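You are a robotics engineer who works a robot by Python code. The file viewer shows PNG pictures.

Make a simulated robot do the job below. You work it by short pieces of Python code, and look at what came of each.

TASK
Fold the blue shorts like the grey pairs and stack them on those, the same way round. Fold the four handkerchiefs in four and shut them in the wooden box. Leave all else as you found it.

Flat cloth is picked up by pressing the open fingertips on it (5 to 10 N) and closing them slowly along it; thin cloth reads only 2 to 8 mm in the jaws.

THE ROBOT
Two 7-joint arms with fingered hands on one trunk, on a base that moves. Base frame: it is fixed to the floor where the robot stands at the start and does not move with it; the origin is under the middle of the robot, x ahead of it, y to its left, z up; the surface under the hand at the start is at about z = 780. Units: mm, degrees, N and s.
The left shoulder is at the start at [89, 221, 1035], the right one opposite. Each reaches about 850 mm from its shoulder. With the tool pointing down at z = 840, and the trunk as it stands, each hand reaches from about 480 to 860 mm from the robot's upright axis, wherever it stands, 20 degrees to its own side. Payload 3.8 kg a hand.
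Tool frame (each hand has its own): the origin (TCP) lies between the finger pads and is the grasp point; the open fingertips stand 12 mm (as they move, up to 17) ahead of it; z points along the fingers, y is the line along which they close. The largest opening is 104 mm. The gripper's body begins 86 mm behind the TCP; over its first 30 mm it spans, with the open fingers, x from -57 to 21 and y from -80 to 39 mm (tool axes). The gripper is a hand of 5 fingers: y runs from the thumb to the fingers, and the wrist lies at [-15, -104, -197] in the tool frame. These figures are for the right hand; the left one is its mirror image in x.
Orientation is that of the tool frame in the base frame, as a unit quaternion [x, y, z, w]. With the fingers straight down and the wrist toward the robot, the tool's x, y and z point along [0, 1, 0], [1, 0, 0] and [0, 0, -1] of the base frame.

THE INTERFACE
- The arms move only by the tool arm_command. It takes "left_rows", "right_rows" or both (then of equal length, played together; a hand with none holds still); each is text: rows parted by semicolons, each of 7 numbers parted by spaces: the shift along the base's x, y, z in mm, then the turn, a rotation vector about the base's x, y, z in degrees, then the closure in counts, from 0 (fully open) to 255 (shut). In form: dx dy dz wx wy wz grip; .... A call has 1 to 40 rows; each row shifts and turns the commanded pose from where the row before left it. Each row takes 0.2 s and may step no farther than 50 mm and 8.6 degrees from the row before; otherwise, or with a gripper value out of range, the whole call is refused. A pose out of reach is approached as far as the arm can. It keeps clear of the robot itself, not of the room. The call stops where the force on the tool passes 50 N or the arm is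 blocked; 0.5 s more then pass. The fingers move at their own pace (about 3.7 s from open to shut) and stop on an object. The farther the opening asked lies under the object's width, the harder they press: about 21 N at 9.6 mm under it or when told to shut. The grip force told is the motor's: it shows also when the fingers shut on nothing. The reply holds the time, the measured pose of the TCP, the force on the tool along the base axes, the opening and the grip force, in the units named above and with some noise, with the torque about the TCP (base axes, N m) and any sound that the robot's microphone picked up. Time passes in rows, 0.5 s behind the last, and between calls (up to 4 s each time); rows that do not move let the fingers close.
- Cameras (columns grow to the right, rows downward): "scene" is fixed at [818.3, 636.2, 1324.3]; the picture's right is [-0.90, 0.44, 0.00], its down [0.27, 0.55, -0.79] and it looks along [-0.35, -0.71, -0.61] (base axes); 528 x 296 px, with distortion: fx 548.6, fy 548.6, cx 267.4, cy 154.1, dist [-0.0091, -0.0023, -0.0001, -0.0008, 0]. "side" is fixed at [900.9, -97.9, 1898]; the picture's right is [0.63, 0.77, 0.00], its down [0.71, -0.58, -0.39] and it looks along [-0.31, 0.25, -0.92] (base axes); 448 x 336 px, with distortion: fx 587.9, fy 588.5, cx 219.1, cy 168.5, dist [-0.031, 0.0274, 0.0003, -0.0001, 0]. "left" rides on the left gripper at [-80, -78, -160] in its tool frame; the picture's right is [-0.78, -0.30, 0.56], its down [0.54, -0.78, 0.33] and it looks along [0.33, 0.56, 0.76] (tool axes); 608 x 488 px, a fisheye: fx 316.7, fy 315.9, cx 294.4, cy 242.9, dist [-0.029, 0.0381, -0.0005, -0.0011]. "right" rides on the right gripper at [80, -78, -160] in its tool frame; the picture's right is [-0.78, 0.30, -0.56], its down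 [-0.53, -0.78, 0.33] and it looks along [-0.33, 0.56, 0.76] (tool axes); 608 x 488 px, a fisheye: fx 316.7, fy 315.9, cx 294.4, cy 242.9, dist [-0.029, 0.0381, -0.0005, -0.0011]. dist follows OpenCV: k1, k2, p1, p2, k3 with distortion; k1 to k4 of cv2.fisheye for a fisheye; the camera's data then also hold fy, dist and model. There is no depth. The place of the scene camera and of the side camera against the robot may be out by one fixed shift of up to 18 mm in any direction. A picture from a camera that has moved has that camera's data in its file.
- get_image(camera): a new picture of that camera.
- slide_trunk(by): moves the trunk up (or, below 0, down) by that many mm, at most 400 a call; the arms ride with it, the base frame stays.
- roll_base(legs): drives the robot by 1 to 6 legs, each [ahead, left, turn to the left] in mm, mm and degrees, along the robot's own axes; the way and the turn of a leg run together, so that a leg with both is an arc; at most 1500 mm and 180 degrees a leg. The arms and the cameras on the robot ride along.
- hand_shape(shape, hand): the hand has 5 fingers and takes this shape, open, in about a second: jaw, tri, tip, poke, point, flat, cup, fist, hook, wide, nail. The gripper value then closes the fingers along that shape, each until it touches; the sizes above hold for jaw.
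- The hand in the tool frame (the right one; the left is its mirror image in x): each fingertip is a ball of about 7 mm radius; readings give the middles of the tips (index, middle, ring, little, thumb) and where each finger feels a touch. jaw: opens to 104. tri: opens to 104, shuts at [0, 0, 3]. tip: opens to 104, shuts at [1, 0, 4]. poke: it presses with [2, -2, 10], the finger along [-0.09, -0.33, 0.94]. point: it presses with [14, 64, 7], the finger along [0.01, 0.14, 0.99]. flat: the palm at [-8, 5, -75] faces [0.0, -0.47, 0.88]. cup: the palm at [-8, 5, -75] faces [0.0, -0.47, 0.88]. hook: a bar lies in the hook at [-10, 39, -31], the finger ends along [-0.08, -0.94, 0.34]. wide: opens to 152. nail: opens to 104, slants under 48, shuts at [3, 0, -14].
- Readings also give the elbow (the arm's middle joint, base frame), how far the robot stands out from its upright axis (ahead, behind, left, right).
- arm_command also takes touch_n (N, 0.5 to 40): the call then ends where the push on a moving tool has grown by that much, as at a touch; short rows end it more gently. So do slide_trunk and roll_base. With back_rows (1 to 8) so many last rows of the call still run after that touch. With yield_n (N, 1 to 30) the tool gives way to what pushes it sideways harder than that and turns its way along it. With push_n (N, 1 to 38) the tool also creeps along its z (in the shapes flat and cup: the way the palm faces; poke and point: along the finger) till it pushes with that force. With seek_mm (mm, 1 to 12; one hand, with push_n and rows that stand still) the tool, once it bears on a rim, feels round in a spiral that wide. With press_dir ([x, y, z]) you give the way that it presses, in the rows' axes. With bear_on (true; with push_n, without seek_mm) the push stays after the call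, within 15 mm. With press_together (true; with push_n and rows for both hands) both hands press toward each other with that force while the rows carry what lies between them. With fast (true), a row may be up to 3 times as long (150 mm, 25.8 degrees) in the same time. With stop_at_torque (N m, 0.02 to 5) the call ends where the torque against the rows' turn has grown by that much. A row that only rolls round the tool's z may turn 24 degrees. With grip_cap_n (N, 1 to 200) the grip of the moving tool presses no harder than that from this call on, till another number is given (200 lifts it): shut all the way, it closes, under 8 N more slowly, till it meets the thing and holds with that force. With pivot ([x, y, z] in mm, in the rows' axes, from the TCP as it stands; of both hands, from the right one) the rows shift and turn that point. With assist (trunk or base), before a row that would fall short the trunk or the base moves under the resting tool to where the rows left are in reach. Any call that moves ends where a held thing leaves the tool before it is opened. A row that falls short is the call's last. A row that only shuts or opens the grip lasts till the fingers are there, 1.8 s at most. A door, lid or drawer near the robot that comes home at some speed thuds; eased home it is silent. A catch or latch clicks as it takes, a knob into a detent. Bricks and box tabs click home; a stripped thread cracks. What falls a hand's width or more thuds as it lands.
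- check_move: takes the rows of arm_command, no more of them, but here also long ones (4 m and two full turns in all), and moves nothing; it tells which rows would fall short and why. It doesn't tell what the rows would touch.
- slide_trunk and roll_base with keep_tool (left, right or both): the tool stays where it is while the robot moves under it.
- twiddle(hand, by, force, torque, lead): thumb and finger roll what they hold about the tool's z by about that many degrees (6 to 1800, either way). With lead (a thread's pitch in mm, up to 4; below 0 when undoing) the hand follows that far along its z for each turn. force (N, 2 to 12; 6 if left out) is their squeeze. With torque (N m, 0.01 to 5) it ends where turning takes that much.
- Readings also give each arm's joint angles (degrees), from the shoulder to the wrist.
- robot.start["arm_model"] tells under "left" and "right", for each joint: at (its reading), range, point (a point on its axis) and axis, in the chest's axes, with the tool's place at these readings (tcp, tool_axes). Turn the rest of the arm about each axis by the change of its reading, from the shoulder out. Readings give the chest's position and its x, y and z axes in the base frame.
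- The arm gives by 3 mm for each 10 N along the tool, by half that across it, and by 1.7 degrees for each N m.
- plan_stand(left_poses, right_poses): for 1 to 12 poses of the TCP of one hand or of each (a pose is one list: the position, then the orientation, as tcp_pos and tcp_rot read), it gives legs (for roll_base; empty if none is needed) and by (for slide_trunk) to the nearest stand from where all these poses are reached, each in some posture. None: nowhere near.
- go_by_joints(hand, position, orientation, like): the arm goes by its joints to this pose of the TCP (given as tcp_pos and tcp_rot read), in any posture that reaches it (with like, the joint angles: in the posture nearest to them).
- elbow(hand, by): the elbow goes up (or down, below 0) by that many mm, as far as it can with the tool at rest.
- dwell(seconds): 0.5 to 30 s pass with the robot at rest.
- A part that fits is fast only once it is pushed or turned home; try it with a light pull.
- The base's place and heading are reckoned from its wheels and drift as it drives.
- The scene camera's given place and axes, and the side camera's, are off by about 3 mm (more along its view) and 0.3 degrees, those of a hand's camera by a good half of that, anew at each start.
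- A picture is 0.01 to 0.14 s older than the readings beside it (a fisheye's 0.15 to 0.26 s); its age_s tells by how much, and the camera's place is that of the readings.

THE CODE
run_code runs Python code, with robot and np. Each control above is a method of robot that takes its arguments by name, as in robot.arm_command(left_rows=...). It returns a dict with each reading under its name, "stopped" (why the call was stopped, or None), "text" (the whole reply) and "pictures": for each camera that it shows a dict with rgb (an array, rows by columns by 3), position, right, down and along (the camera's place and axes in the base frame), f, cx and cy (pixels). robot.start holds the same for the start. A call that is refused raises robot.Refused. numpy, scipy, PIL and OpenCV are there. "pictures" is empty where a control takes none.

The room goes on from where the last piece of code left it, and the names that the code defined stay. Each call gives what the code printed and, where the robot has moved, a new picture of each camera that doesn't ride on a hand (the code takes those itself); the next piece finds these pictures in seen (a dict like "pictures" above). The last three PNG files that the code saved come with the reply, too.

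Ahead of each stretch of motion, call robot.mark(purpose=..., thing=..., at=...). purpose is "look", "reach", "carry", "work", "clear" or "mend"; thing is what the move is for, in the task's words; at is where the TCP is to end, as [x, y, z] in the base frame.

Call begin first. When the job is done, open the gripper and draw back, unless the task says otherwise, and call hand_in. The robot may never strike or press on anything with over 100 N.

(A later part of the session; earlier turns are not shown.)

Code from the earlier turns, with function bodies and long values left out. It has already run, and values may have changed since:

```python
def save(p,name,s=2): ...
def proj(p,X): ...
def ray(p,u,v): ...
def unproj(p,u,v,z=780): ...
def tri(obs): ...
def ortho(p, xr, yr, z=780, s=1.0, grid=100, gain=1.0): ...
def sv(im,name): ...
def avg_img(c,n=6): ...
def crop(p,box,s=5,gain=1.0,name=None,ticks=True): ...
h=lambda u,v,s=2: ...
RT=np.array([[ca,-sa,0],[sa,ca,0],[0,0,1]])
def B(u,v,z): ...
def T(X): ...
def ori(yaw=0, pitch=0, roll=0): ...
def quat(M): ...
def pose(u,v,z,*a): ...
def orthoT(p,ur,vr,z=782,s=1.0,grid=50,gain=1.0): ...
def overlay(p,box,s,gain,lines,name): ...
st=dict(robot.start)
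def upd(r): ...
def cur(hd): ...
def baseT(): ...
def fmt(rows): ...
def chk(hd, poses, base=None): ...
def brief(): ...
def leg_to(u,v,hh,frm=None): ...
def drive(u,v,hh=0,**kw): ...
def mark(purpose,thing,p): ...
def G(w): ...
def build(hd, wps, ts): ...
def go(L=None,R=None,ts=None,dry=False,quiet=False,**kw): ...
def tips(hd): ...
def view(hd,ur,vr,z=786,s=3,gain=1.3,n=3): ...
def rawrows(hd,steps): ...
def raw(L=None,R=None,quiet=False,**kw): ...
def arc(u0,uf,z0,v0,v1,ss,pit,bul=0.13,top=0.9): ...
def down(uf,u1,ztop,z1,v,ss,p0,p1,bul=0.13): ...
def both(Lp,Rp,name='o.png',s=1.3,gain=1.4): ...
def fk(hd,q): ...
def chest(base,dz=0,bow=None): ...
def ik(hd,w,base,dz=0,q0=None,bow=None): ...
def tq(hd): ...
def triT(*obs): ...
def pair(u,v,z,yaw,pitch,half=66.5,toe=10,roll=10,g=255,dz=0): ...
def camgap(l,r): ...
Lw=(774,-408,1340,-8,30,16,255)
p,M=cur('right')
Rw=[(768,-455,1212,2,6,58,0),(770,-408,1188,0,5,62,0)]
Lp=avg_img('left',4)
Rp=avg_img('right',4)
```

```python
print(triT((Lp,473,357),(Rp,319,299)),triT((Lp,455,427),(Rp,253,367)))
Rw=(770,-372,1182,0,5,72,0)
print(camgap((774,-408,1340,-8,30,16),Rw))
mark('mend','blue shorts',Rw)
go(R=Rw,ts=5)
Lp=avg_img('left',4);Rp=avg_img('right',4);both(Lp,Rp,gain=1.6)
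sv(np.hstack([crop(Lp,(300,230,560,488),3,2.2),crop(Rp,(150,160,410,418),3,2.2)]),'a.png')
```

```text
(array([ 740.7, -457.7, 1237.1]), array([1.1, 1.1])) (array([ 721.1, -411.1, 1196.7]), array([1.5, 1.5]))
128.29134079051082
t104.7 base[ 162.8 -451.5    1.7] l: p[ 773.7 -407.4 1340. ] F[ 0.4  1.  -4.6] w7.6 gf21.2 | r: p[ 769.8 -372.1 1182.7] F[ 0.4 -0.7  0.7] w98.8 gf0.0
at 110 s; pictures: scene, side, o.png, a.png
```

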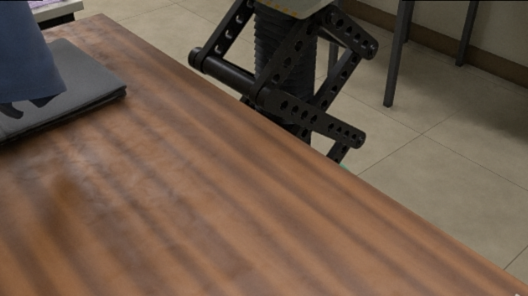

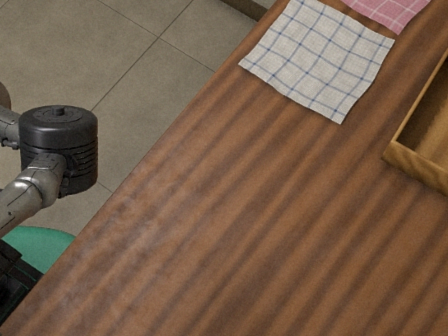

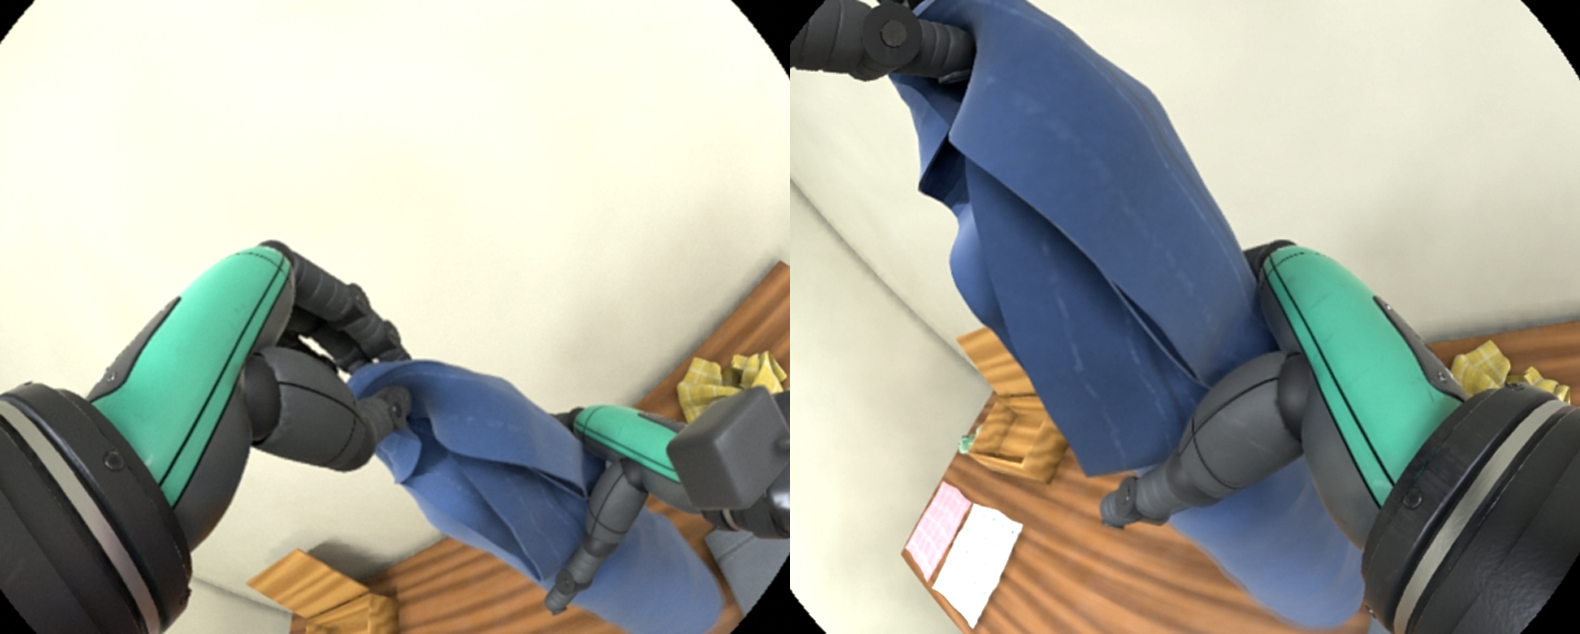

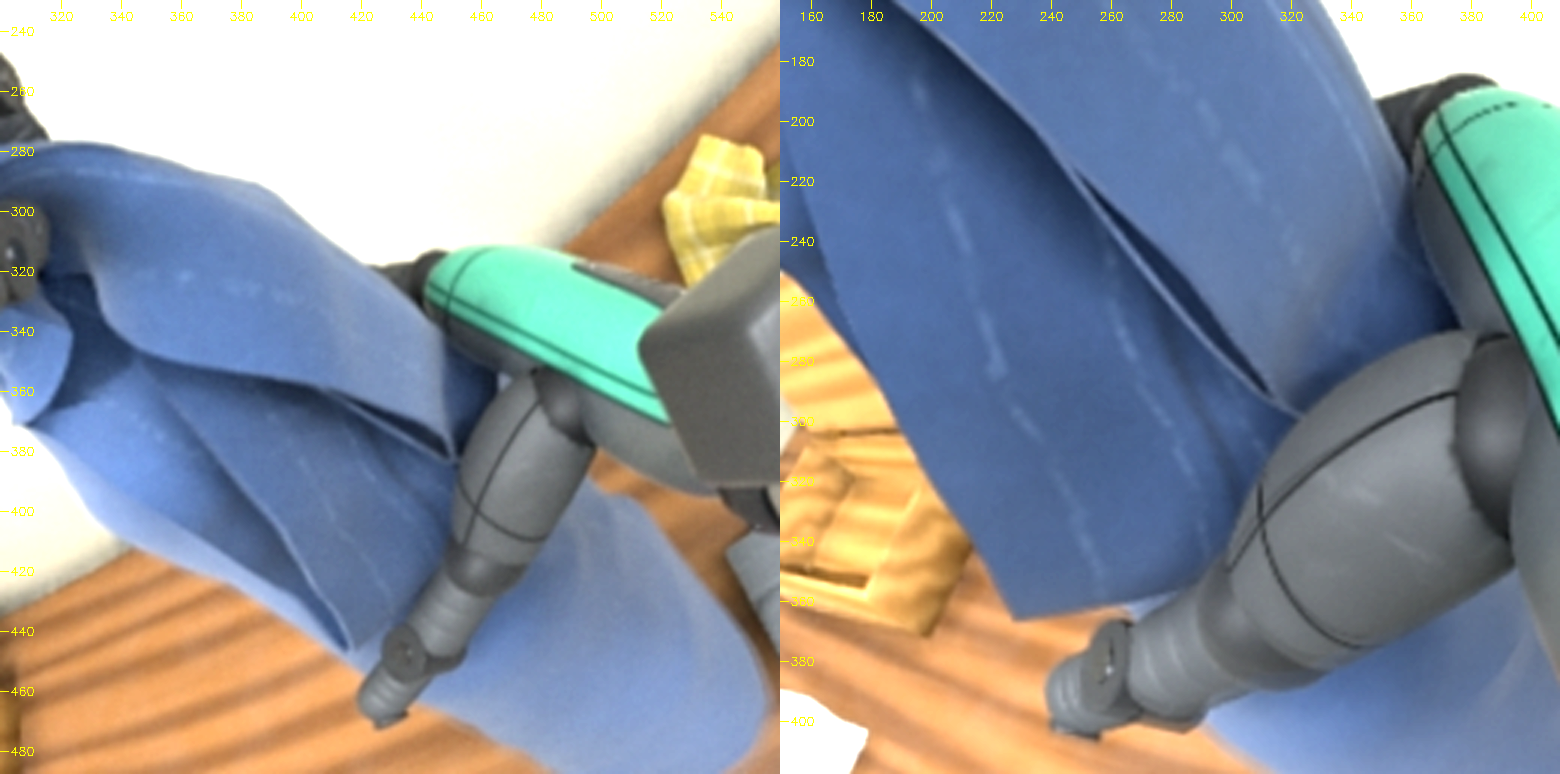

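```python
p,M=cur('right'); Mt=RT.T@M
for nm,o in dict(inner=((Lp,416,446),(Rp,228,366)),outerkink=((Lp,452,383),(Rp,322,297))).items():
    X,e=triT(*o); print(nm,X,e,'tool',Mt.T@(X-p))
print('left pinch in tool',Mt.T@(cur('left')[0]-p))
```

```text
inner [ 713.4 -384.  1211.7] [0.5 0.5] tool [ 28.4 -53.8 -21.7]
outerkink [ 741.7 -431.5 1222.3] [0.9 0.9] tool [ 21.5 -24.6 -69.4]
left pinch in tool [137.9  17.1 -81.8]
at 110 s; pictures: none, as the robot has not moved
```

```python
mark('mend','blue shorts',(770,-372,1195))
go(R=[(768,-372,1194,0,5,72,140),(768,-372,1194,0,5,72,255),(768,-372,1194,0,5,72,255)],ts=[10,18,20])
Lp=avg_img('left',4);Rp=avg_img('right',4);both(Lp,Rp,gain=1.6)
```

```text
t116.8 base[ 162.8 -451.5    1.7] l: p[ 773.6 -407.5 1340.4] F[ 0.4  1.1 -3.1] w7.8 gf20.7 | r: p[ 768.2 -371.2 1192.9] F[ 0.2 -0.7 -0.2] w11.9 gf21.0
at 118 s; pictures: scene, side, o.png
```

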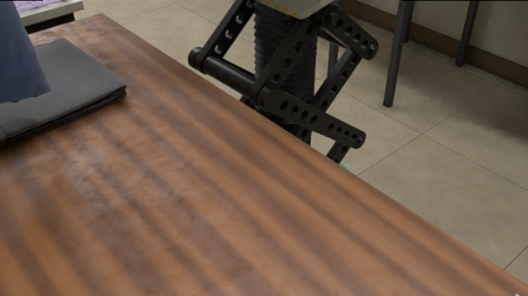

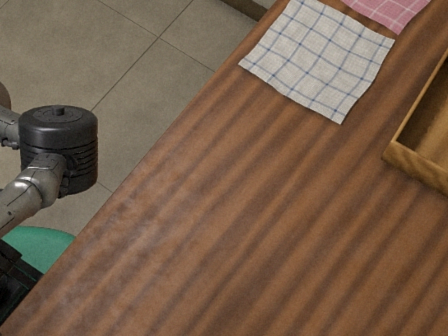

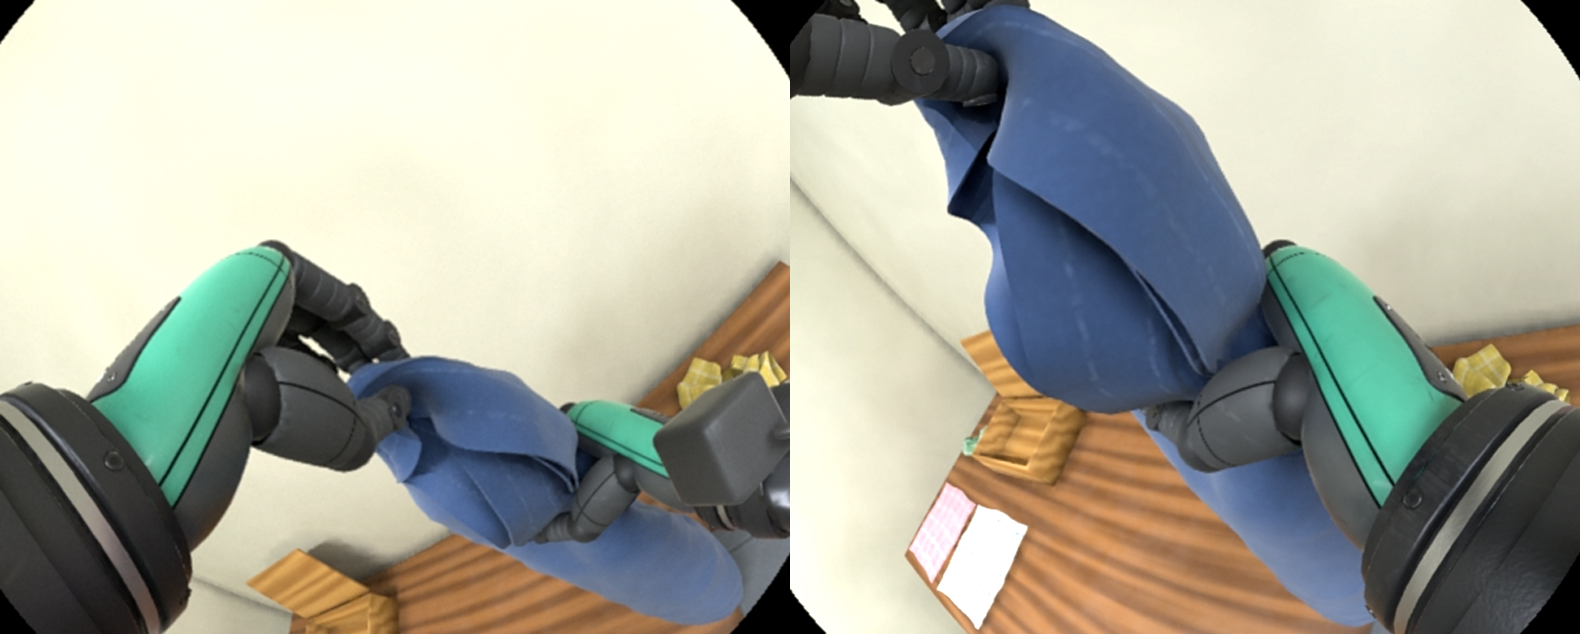

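```python
Lw=[(770,-405,1330,-8,24,8,255),(755,-400,1310,-8,18,-2,255),(740,-395,1290,-8,12,-8,255)]
Rw=[(766,-425,1183,3,7,50,255),(753,-482,1187,6,10,28,255),(740,-522,1215,8,12,8,255)]
for l,r_ in zip(Lw,Rw): print(round(camgap(l,r_)),np.linalg.norm(np.array(l[:3])-r_[:3]))
go(L=Lw,R=Rw,ts=[5,10,16],dry=True)
mark('mend','blue shorts',Rw[-1])
go(L=Lw,R=Rw,ts=[5,10,16])
Lp=avg_img('left',4);Rp=avg_img('right',4);both(Lp,Rp,gain=1.5)
Cp=avg_img('scene',3);save(Cp,'b.png',2.5)
```

```text
108 148.4082207965583
103 147.8411309480552
88 147.49237268414933
left max step 5.8 2.3
right max step 12.6 4.4
every row is in reach
t121.2 base[ 162.8 -451.5    1.7] l: p[ 740.1 -396.  1290.1] F[-1.  -3.1 -0.9] w6.2 gf20.4 | r: p[ 740.1 -522.1 1215.6] F[ 0.4  3.  -1.6] w11.1 gf20.8
at 123 s; pictures: scene, side, o.png, b.png
```

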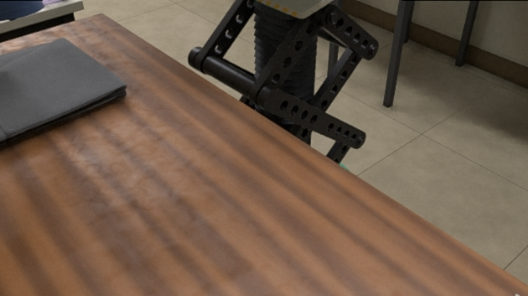

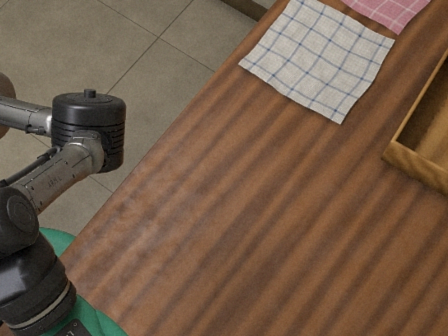

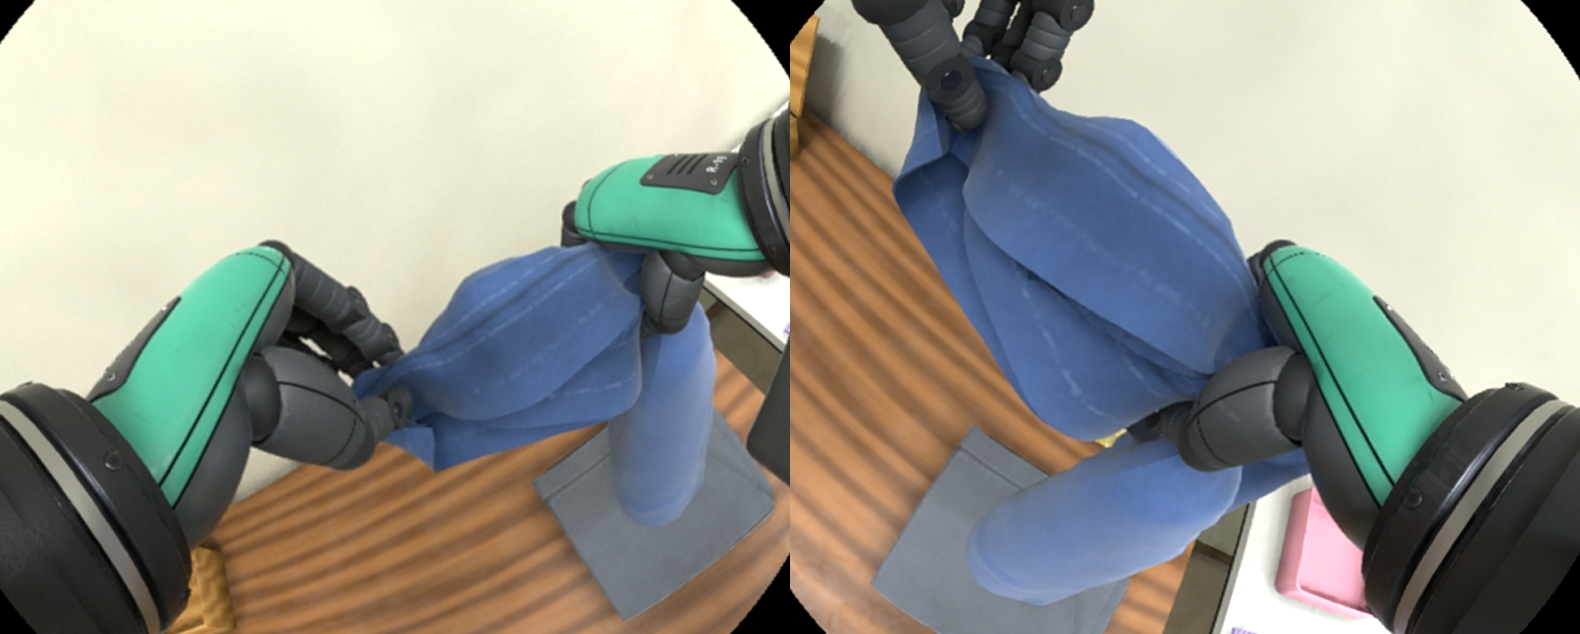

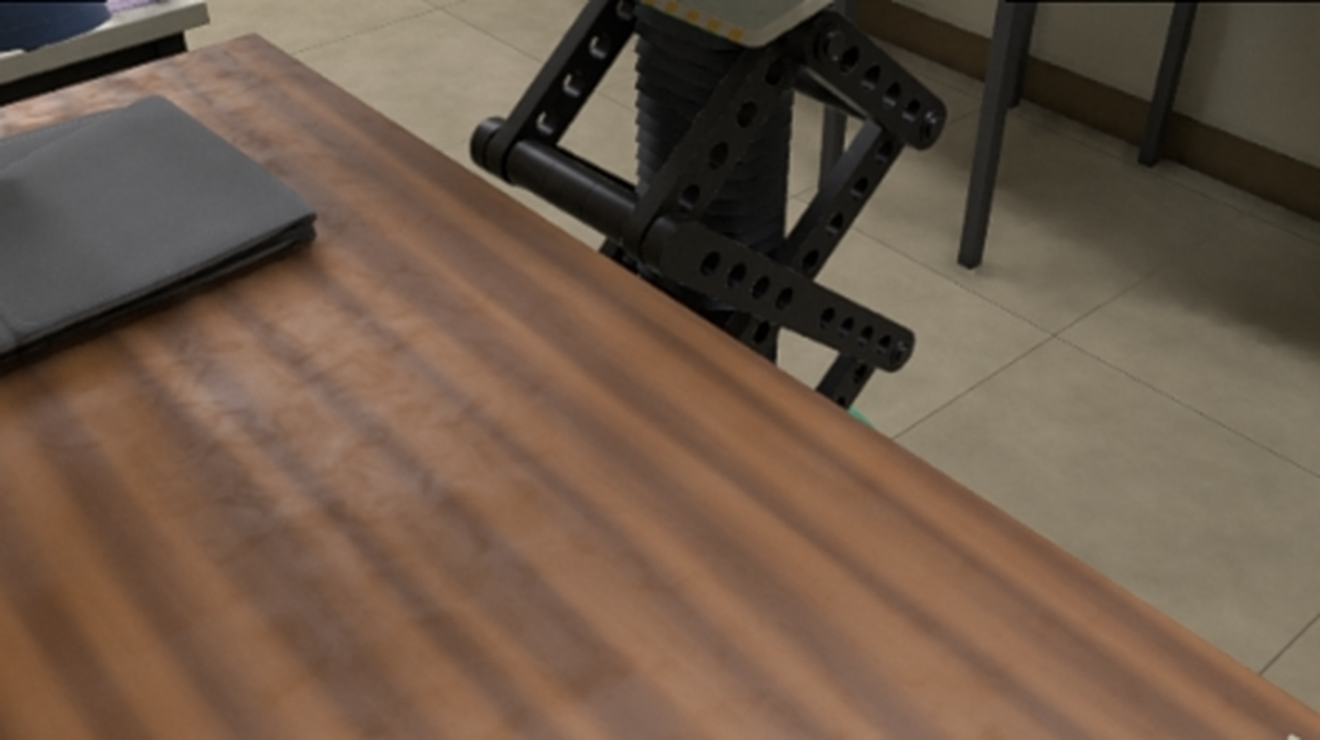

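```python
Lw=[(750,-400,1305,-8,18,-4,255),(765,-404,1325,-8,24,0,255),(770,-408,1340,-8,28,2,255)]
Rw=[(750,-478,1188,6,10,28,255),(762,-425,1183,3,7,50,255),(765,-395,1196,0,5,62,255)]
mark('mend','blue shorts',(768,-455,1212))
go(L=Lw,R=Rw,ts=[4,8,12])
go(R=[(765,-395,1196,0,5,62,90),(765,-405,1198,0,5,62,0),(766,-452,1211,0,5,60,0)],ts=[12,18,23])
Lp=avg_img('left',4);Rp=avg_img('right',4);both(Lp,Rp,gain=1.6)
sv(np.hstack([crop(Lp,(300,200,560,458),3,2.2),crop(Rp,(130,160,390,418),3,2.2)]),'a.png')
```

```text
t125.9 base[ 162.8 -451.5    1.7] l: p[ 769.4 -407.7 1340.5] F[-0.2  0.9 -1.2] w6.2 gf20.7 | r: p[ 765.3 -396.1 1196. ] F[ 0.1 -0.5 -2. ] w10.8 gf20.5  
t133.8 base[ 162.8 -451.5    1.7] l: p[ 769.7 -407.8 1339.9] F[-0.   0.2 -3. ] w5.9 gf21.0 | r: p[ 765.6 -450.8 1211.3] F[-0.1 -0.1 -0.1] w103.4 gf0.0
at 136 s; pictures: scene, side, o.png, a.png
```

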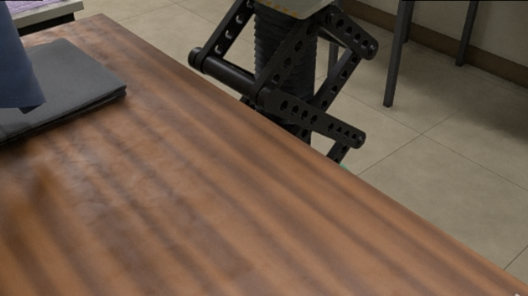

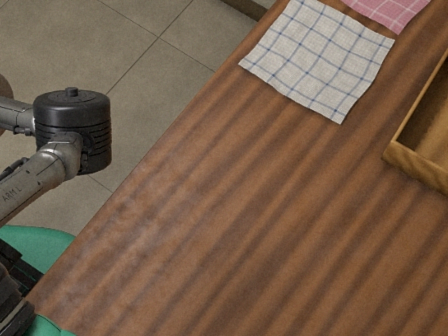

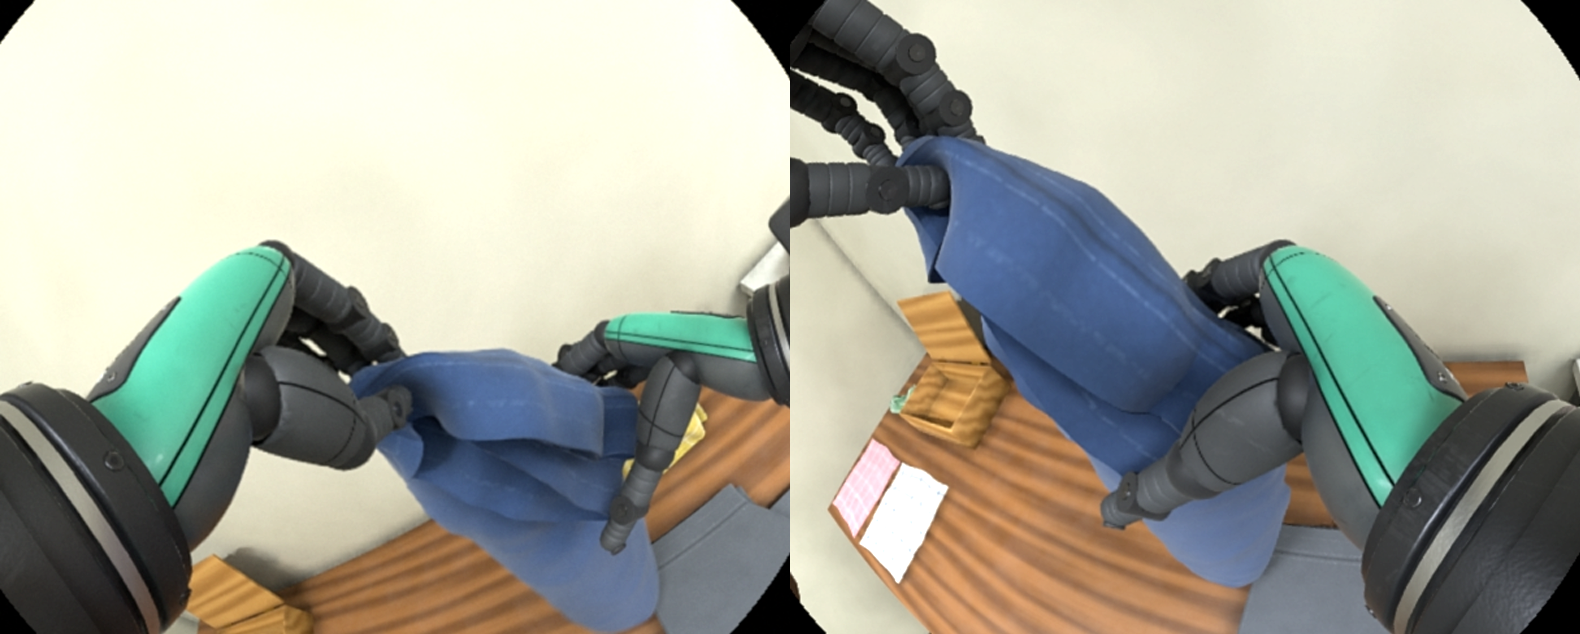

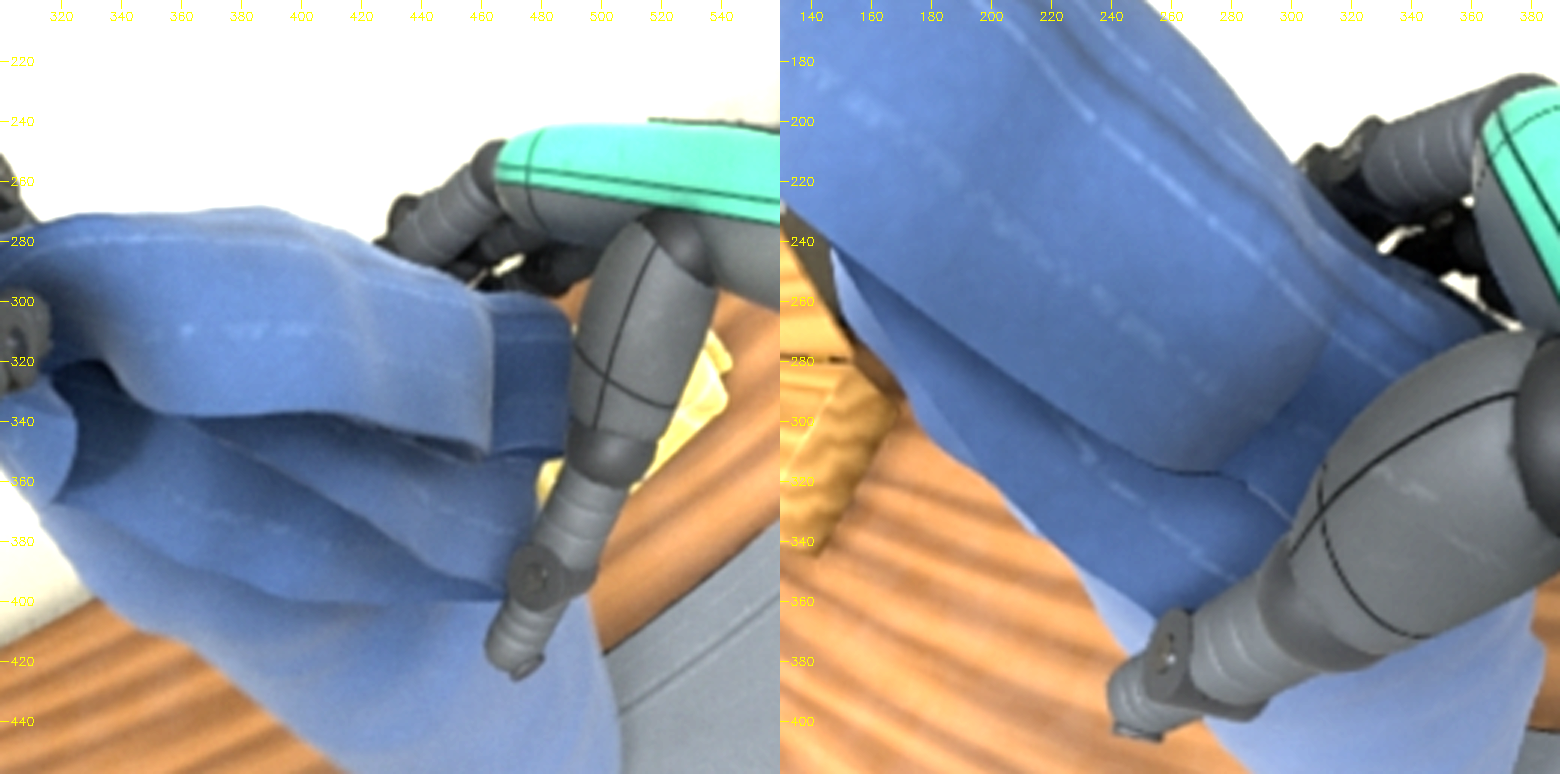

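```python
p,M=cur('right'); Mt=RT.T@M
for nm,o in dict(inner=((Lp,466,398),(Rp,256,361)),inner2=((Lp,450,385),(Rp,236,349)),outerkink=((Lp,461,351),(Rp,264,316)),kinkband=((Lp,460,297),(Rp,314,255)),valley=((Lp,465,350),(Rp,278,316))).items():
    X,e=triT(*o); print(nm,X,e,'tool',Mt.T@(X-p))
print('left pinch in tool',Mt.T@(cur('left')[0]-p))
```

```text
inner [ 719.6 -451.6 1216.7] [3.4 3.4] tool [  7.5 -45.4  -5.2]
inner2 [ 721.8 -449.  1235.9] [1.3 1.3] tool [ 25.2 -41.6 -12.4]
outerkink [ 734.  -467.9 1249.4] [0.3 0.3] tool [ 26.6 -28.3 -35.1]
kinkband [ 761.9 -488.6 1262. ] [1.1 1.1] tool [ 25.2   0.5 -58.1]
valley [ 737.9 -470.4 1242.3] [1.1 1.1] tool [ 19.  -25.  -33.5]
left pinch in tool [132.3  14.6 -26.5]
at 136 s; pictures: none, as the robot has not moved
```

```python
q=p+Mt@np.array([10,-3,-18]); print(q)
mark('mend','blue shorts',q)
go(R=[(*q,0,5,60,60),(*q,0,5,60,255),(*q,0,5,60,255)],ts=[4,18,20])
pl=cur('left')[0]; d=q-pl; print(d,np.linalg.norm(d))
rr=np.hypot(d[1],d[2])-2; a0=np.degrees(np.arctan2(-d[2],-d[1]))
Lw=[(765,-403,1328,-8,24,-2,255),(752,-398,1305,-9,18,-7,255),(740,-395,1285,-10,12,-12,255)]
Rw=[]
for l,f,(yw,pt) in zip(Lw,(0.33,0.68,1),((3,7),(7,10),(10,12))):
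    a=np.radians(a0+(8-a0)*f); Rw.append((l[0]-3*(1-f),l[1]-rr*np.cos(a),l[2]-rr*np.sin(a),yw,pt,60+(13-60)*f,255))
print([round(camgap(l,r_)) for l,r_ in zip(Lw,Rw)],np.array(Rw))
```

```text
[ 761.1 -461.4 1228.6]
t142.7 base[ 162.8 -451.5    1.7] l: p[ 769.9 -407.3 1339.5] F[-0.4  0.3 -3.4] w5.9 gf21.1 | r: p[ 761.6 -461.7 1228.6] F[ 0.  -0.3  0.2] w12.4 gf20.5  
[  -8.7  -54.1 -110.9] 123.67414485742943
[112, 95, 75] [[ 763.  -488.1 1241.4    3.     7.    44.5  255. ]
 [ 751.  -507.2 1252.     7.    10.    28.   255. ]
 [ 740.  -515.2 1268.1   10.    12.    13.   255. ]]
at 143 s; pictures: scene, side
```

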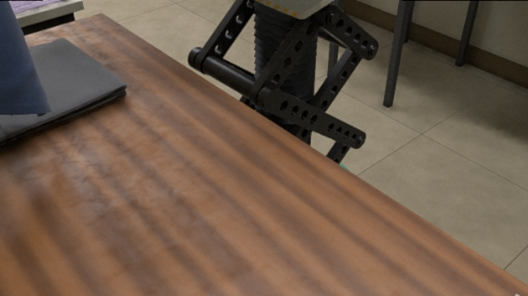

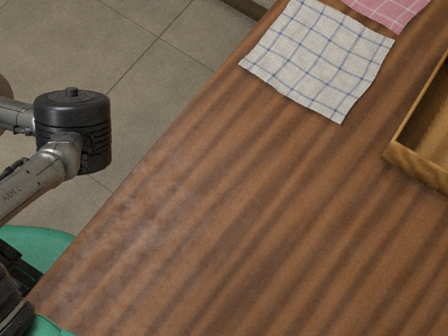

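```python
assert st['right_width']>4 and min(camgap(l,r_) for l,r_ in zip(Lw,Rw))>58
mark('mend','blue shorts',Rw[-1])
go(L=Lw,R=Rw,ts=[4,9,14])
Lp=avg_img('left',4);Rp=avg_img('right',4);both(Lp,Rp,gain=1.5)
Cp=avg_img('scene',3);save(Cp,'b.png',2.5)
```

```text
t147.5 base[ 162.8 -451.5    1.7] l: p[ 739.5 -395.2 1285.5] F[ 0.1 -1.2 -0.3] w5.9 gf21.2 | r: p[ 739.8 -515.  1267.2] F[ 0.   0.8 -2.4] w7.0 gf21.3
at 151 s; pictures: scene, side, o.png, b.png
```

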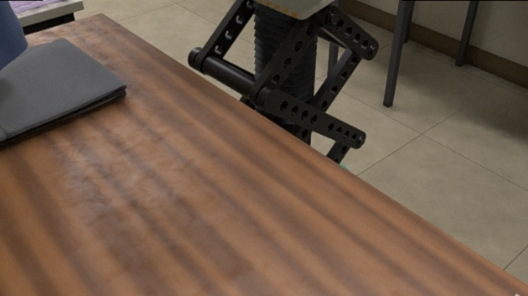

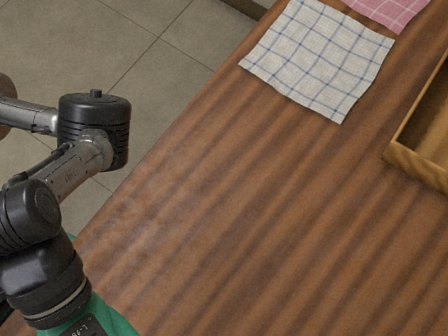

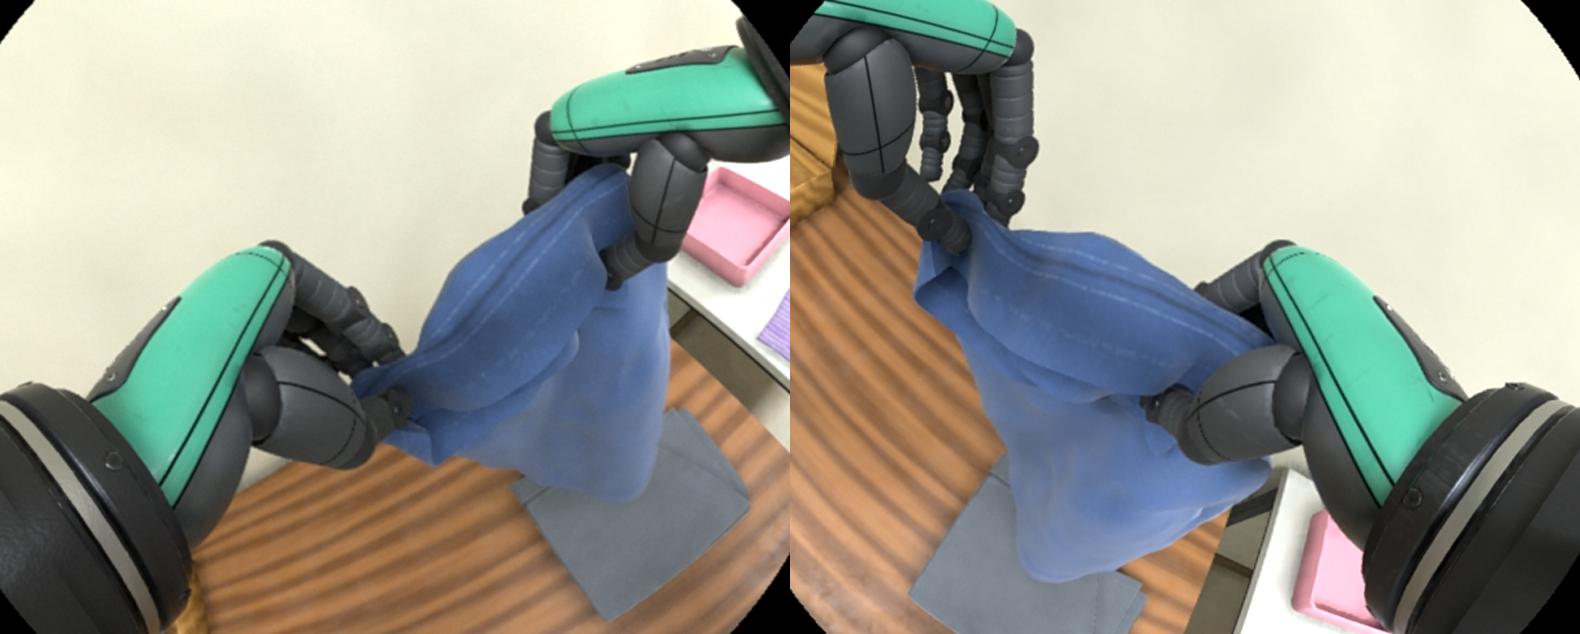

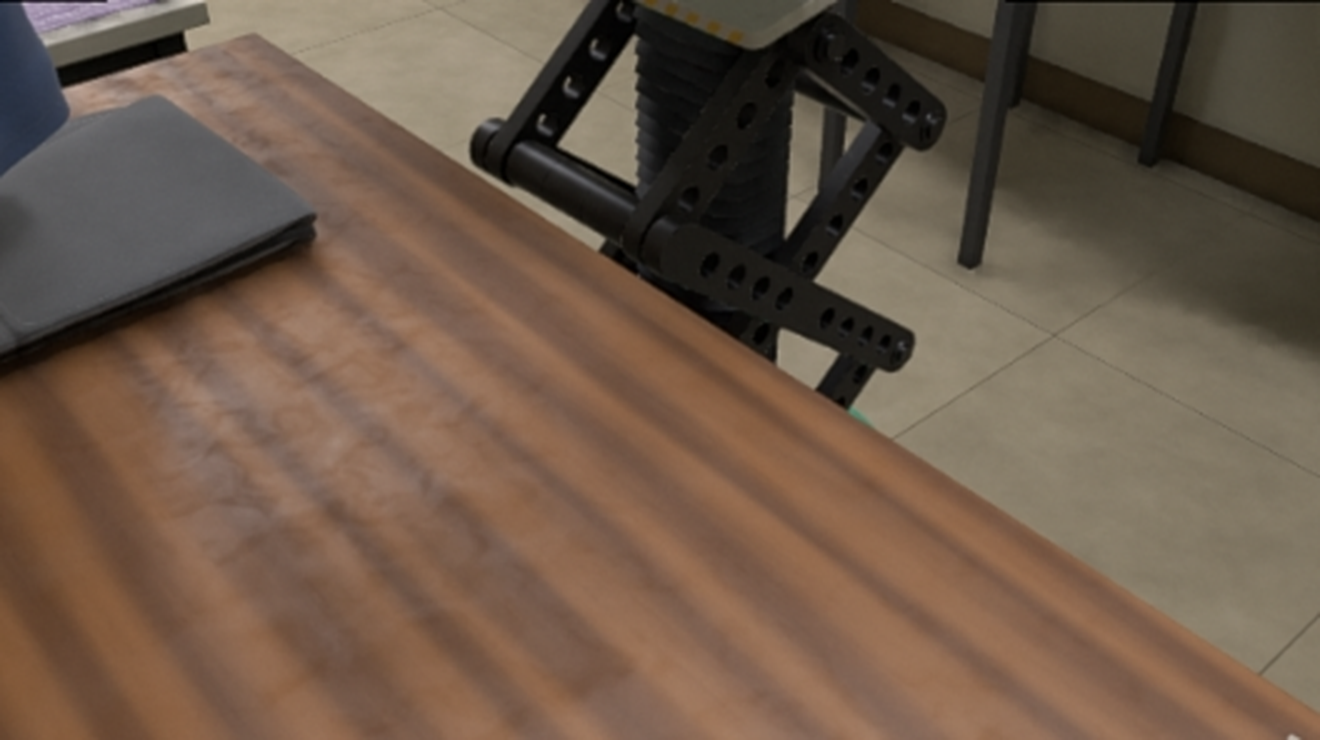

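```python
Lw=(762,-405,1303,-8,10,-10,255);Rw=(762,-517,1256,8,10,12,255)
print(camgap(Lw,Rw),np.linalg.norm(np.array(Lw[:3])-Rw[:3]))
mark('carry','blue shorts',Rw)
go(L=Lw,R=Rw,ts=6)
Lp=avg_img('left',4);Rp=avg_img('right',4);both(Lp,Rp,gain=1.5)
sv(np.hstack([crop(Lp,(330,200,608,488),2.8,2.0),crop(Rp,(110,200,388,488),2.8,2.0)]),'a.png')
sv(np.hstack([orthoT(Lp,(450,1000),(-850,-300),z=810,s=1.4,gain=1.5),orthoT(Rp,(450,1000),(-850,-300),z=810,s=1.4,gain=1.5)]),'b.png')
```

```text
65.06722000291667 121.46192819151193
t152.9 base[ 162.8 -451.5    1.7] l: p[ 761.8 -405.3 1302.8] F[-0.3 -0.4 -1.1] w5.9 gf20.7 | r: p[ 761.7 -517.5 1256.9] F[ 0.1 -0.  -1.5] w7.0 gf21.3
at 154 s; pictures: scene, side, o.png, a.png, b.png
```

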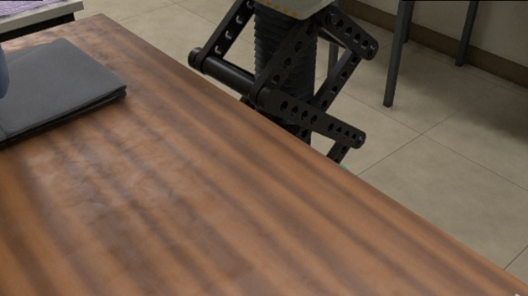

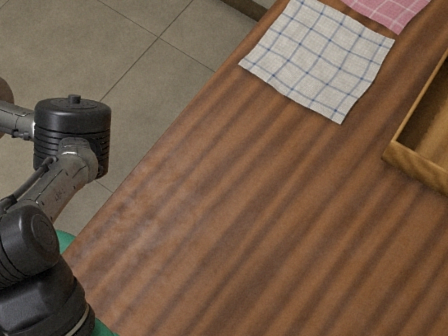

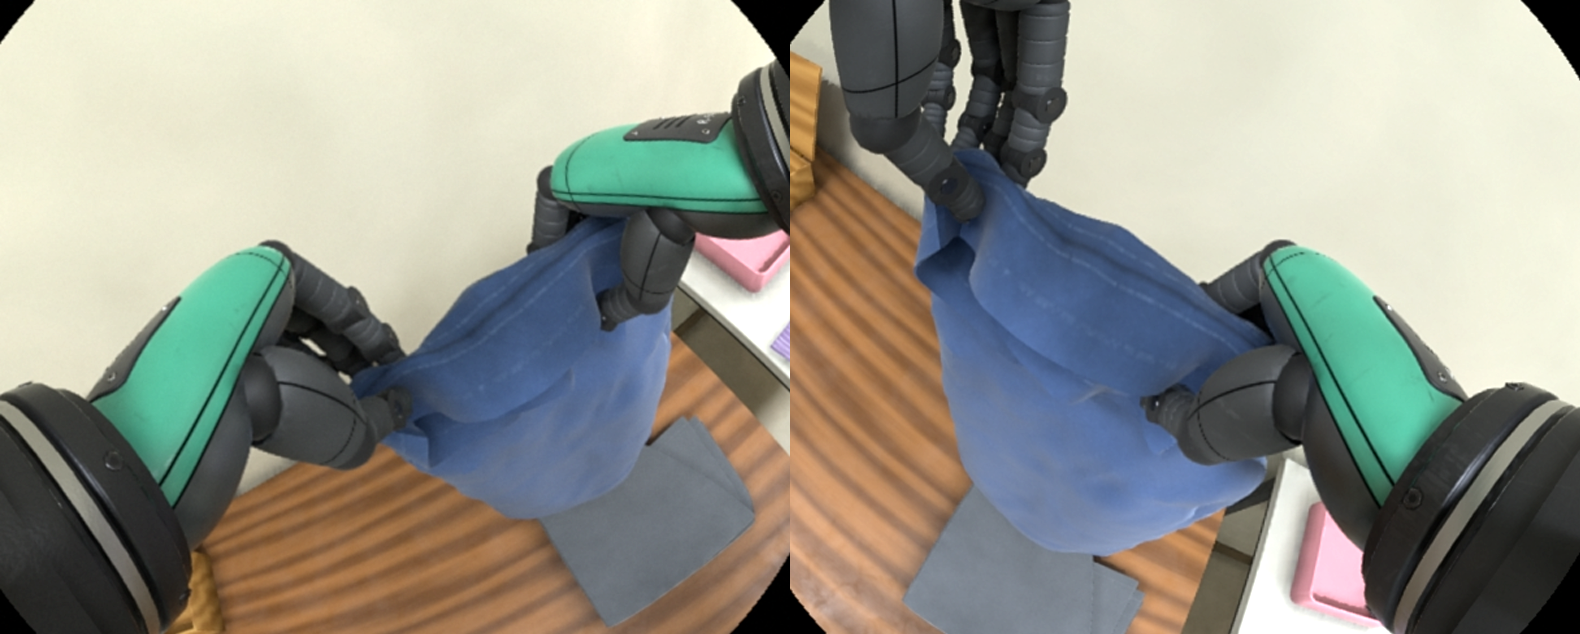

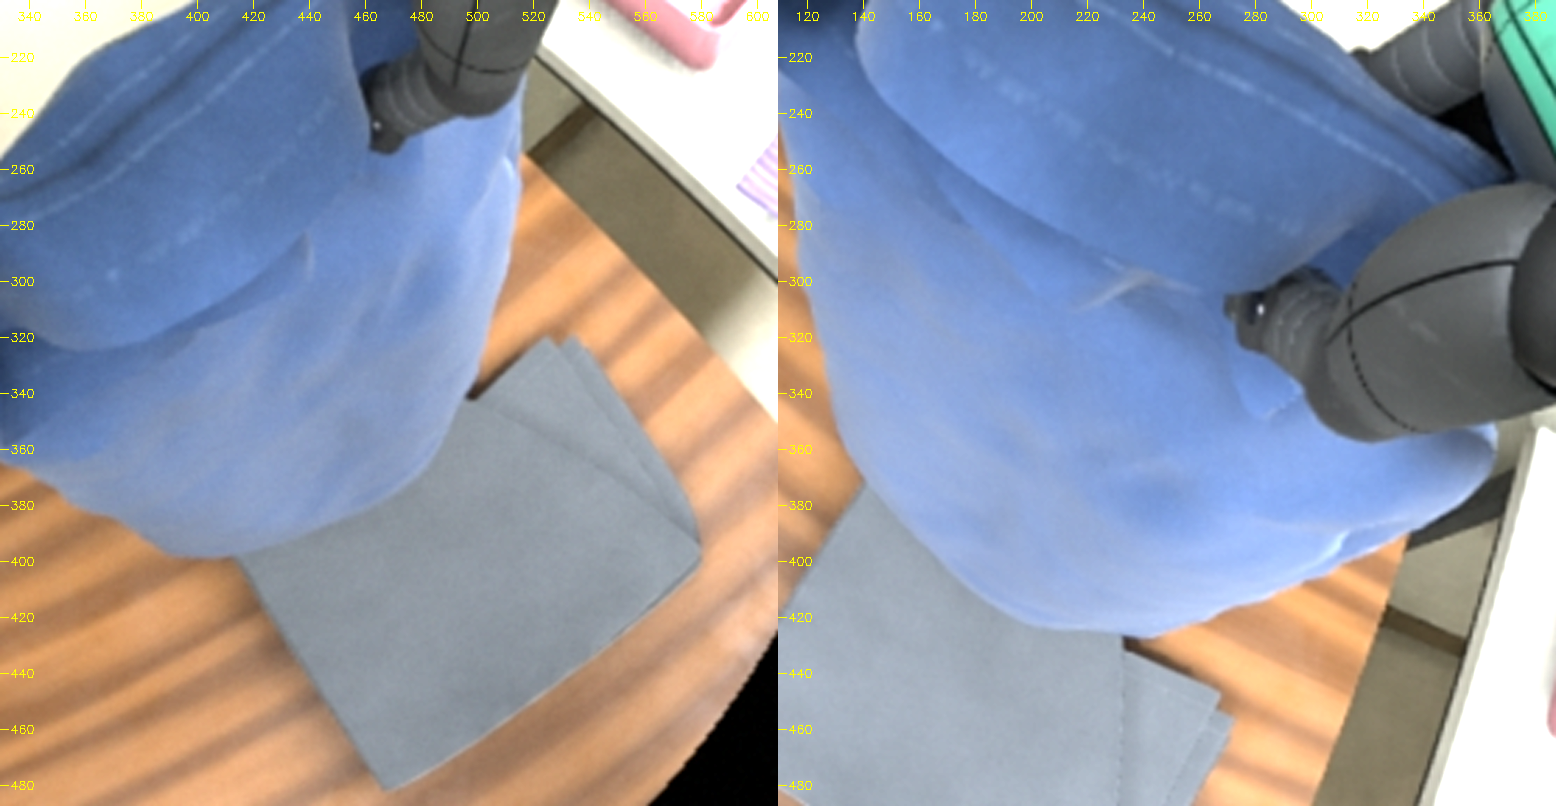

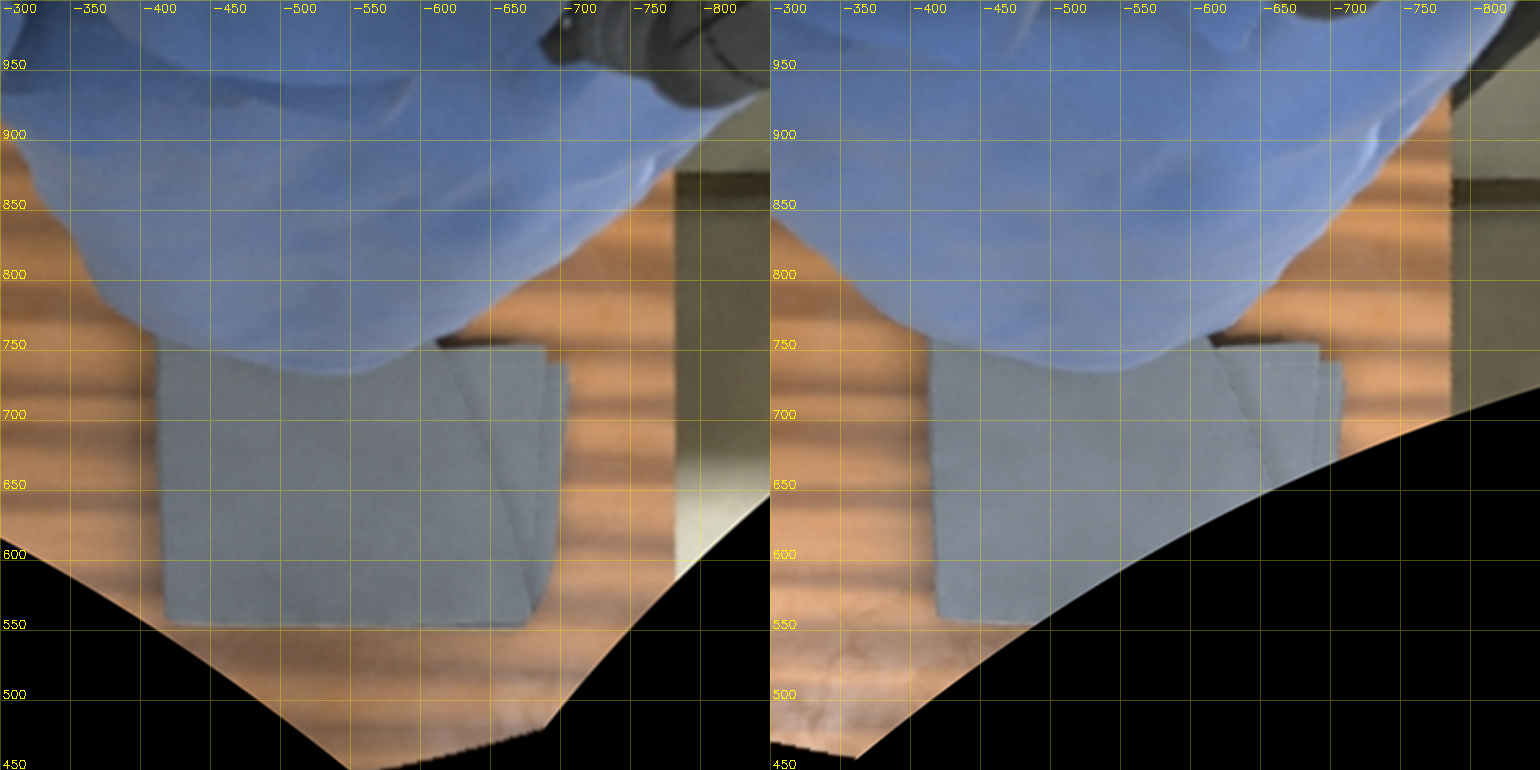

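```python
def duo(u,z,pitch,v=-542,dz=46,du=0,g=255): return (u+du,v+112,z+dz,-8,pitch,-11,g),(u,v,z,8,pitch,13,g)
WW=[duo(828,1228,18),duo(812,1185,18),duo(690,1090,12),duo(562,992,0)]
print([round(camgap(*w)) for w in WW])
go(L=[w[0] for w in WW],R=[w[1] for w in WW],ts=[6,10,18,27],dry=True)
mark('carry','blue shorts',WW[-1][1])
go(L=[w[0] for w in WW],R=[w[1] for w in WW],ts=[6,10,18,27])
Lp=avg_img('left',4);Rp=avg_img('right',4);both(Lp,Rp,gain=1.5)
Cp=avg_img('scene',5);crop(Cp,(0,0,200,180),5,1.9,'a.png')
sv(np.hstack([orthoT(Lp,(450,1000),(-850,-300),z=820,s=1.1,gain=1.5),orthoT(Rp,(450,1000),(-850,-300),z=820,s=1.1,gain=1.5),orthoT(Cp,(450,1000),(-850,-300),z=820,s=1.1,gain=1.9)]),'b.png')
```

```text
[73, 73, 70, 63]
left max step 21.9 1.3
right max step 21.9 1.3
every row is in reach
t159.4 base[ 162.8 -451.5    1.7] l: p[ 561.6 -430.3 1038.6] F[-0.2 -0.5 -0.5] w5.7 gf20.9 | r: p[ 562.  -542.2  992.4] F[ 0.5  0.3 -1.2] w7.0 gf21.0
at 160 s; pictures: scene, side, o.png, a.png, b.png
```

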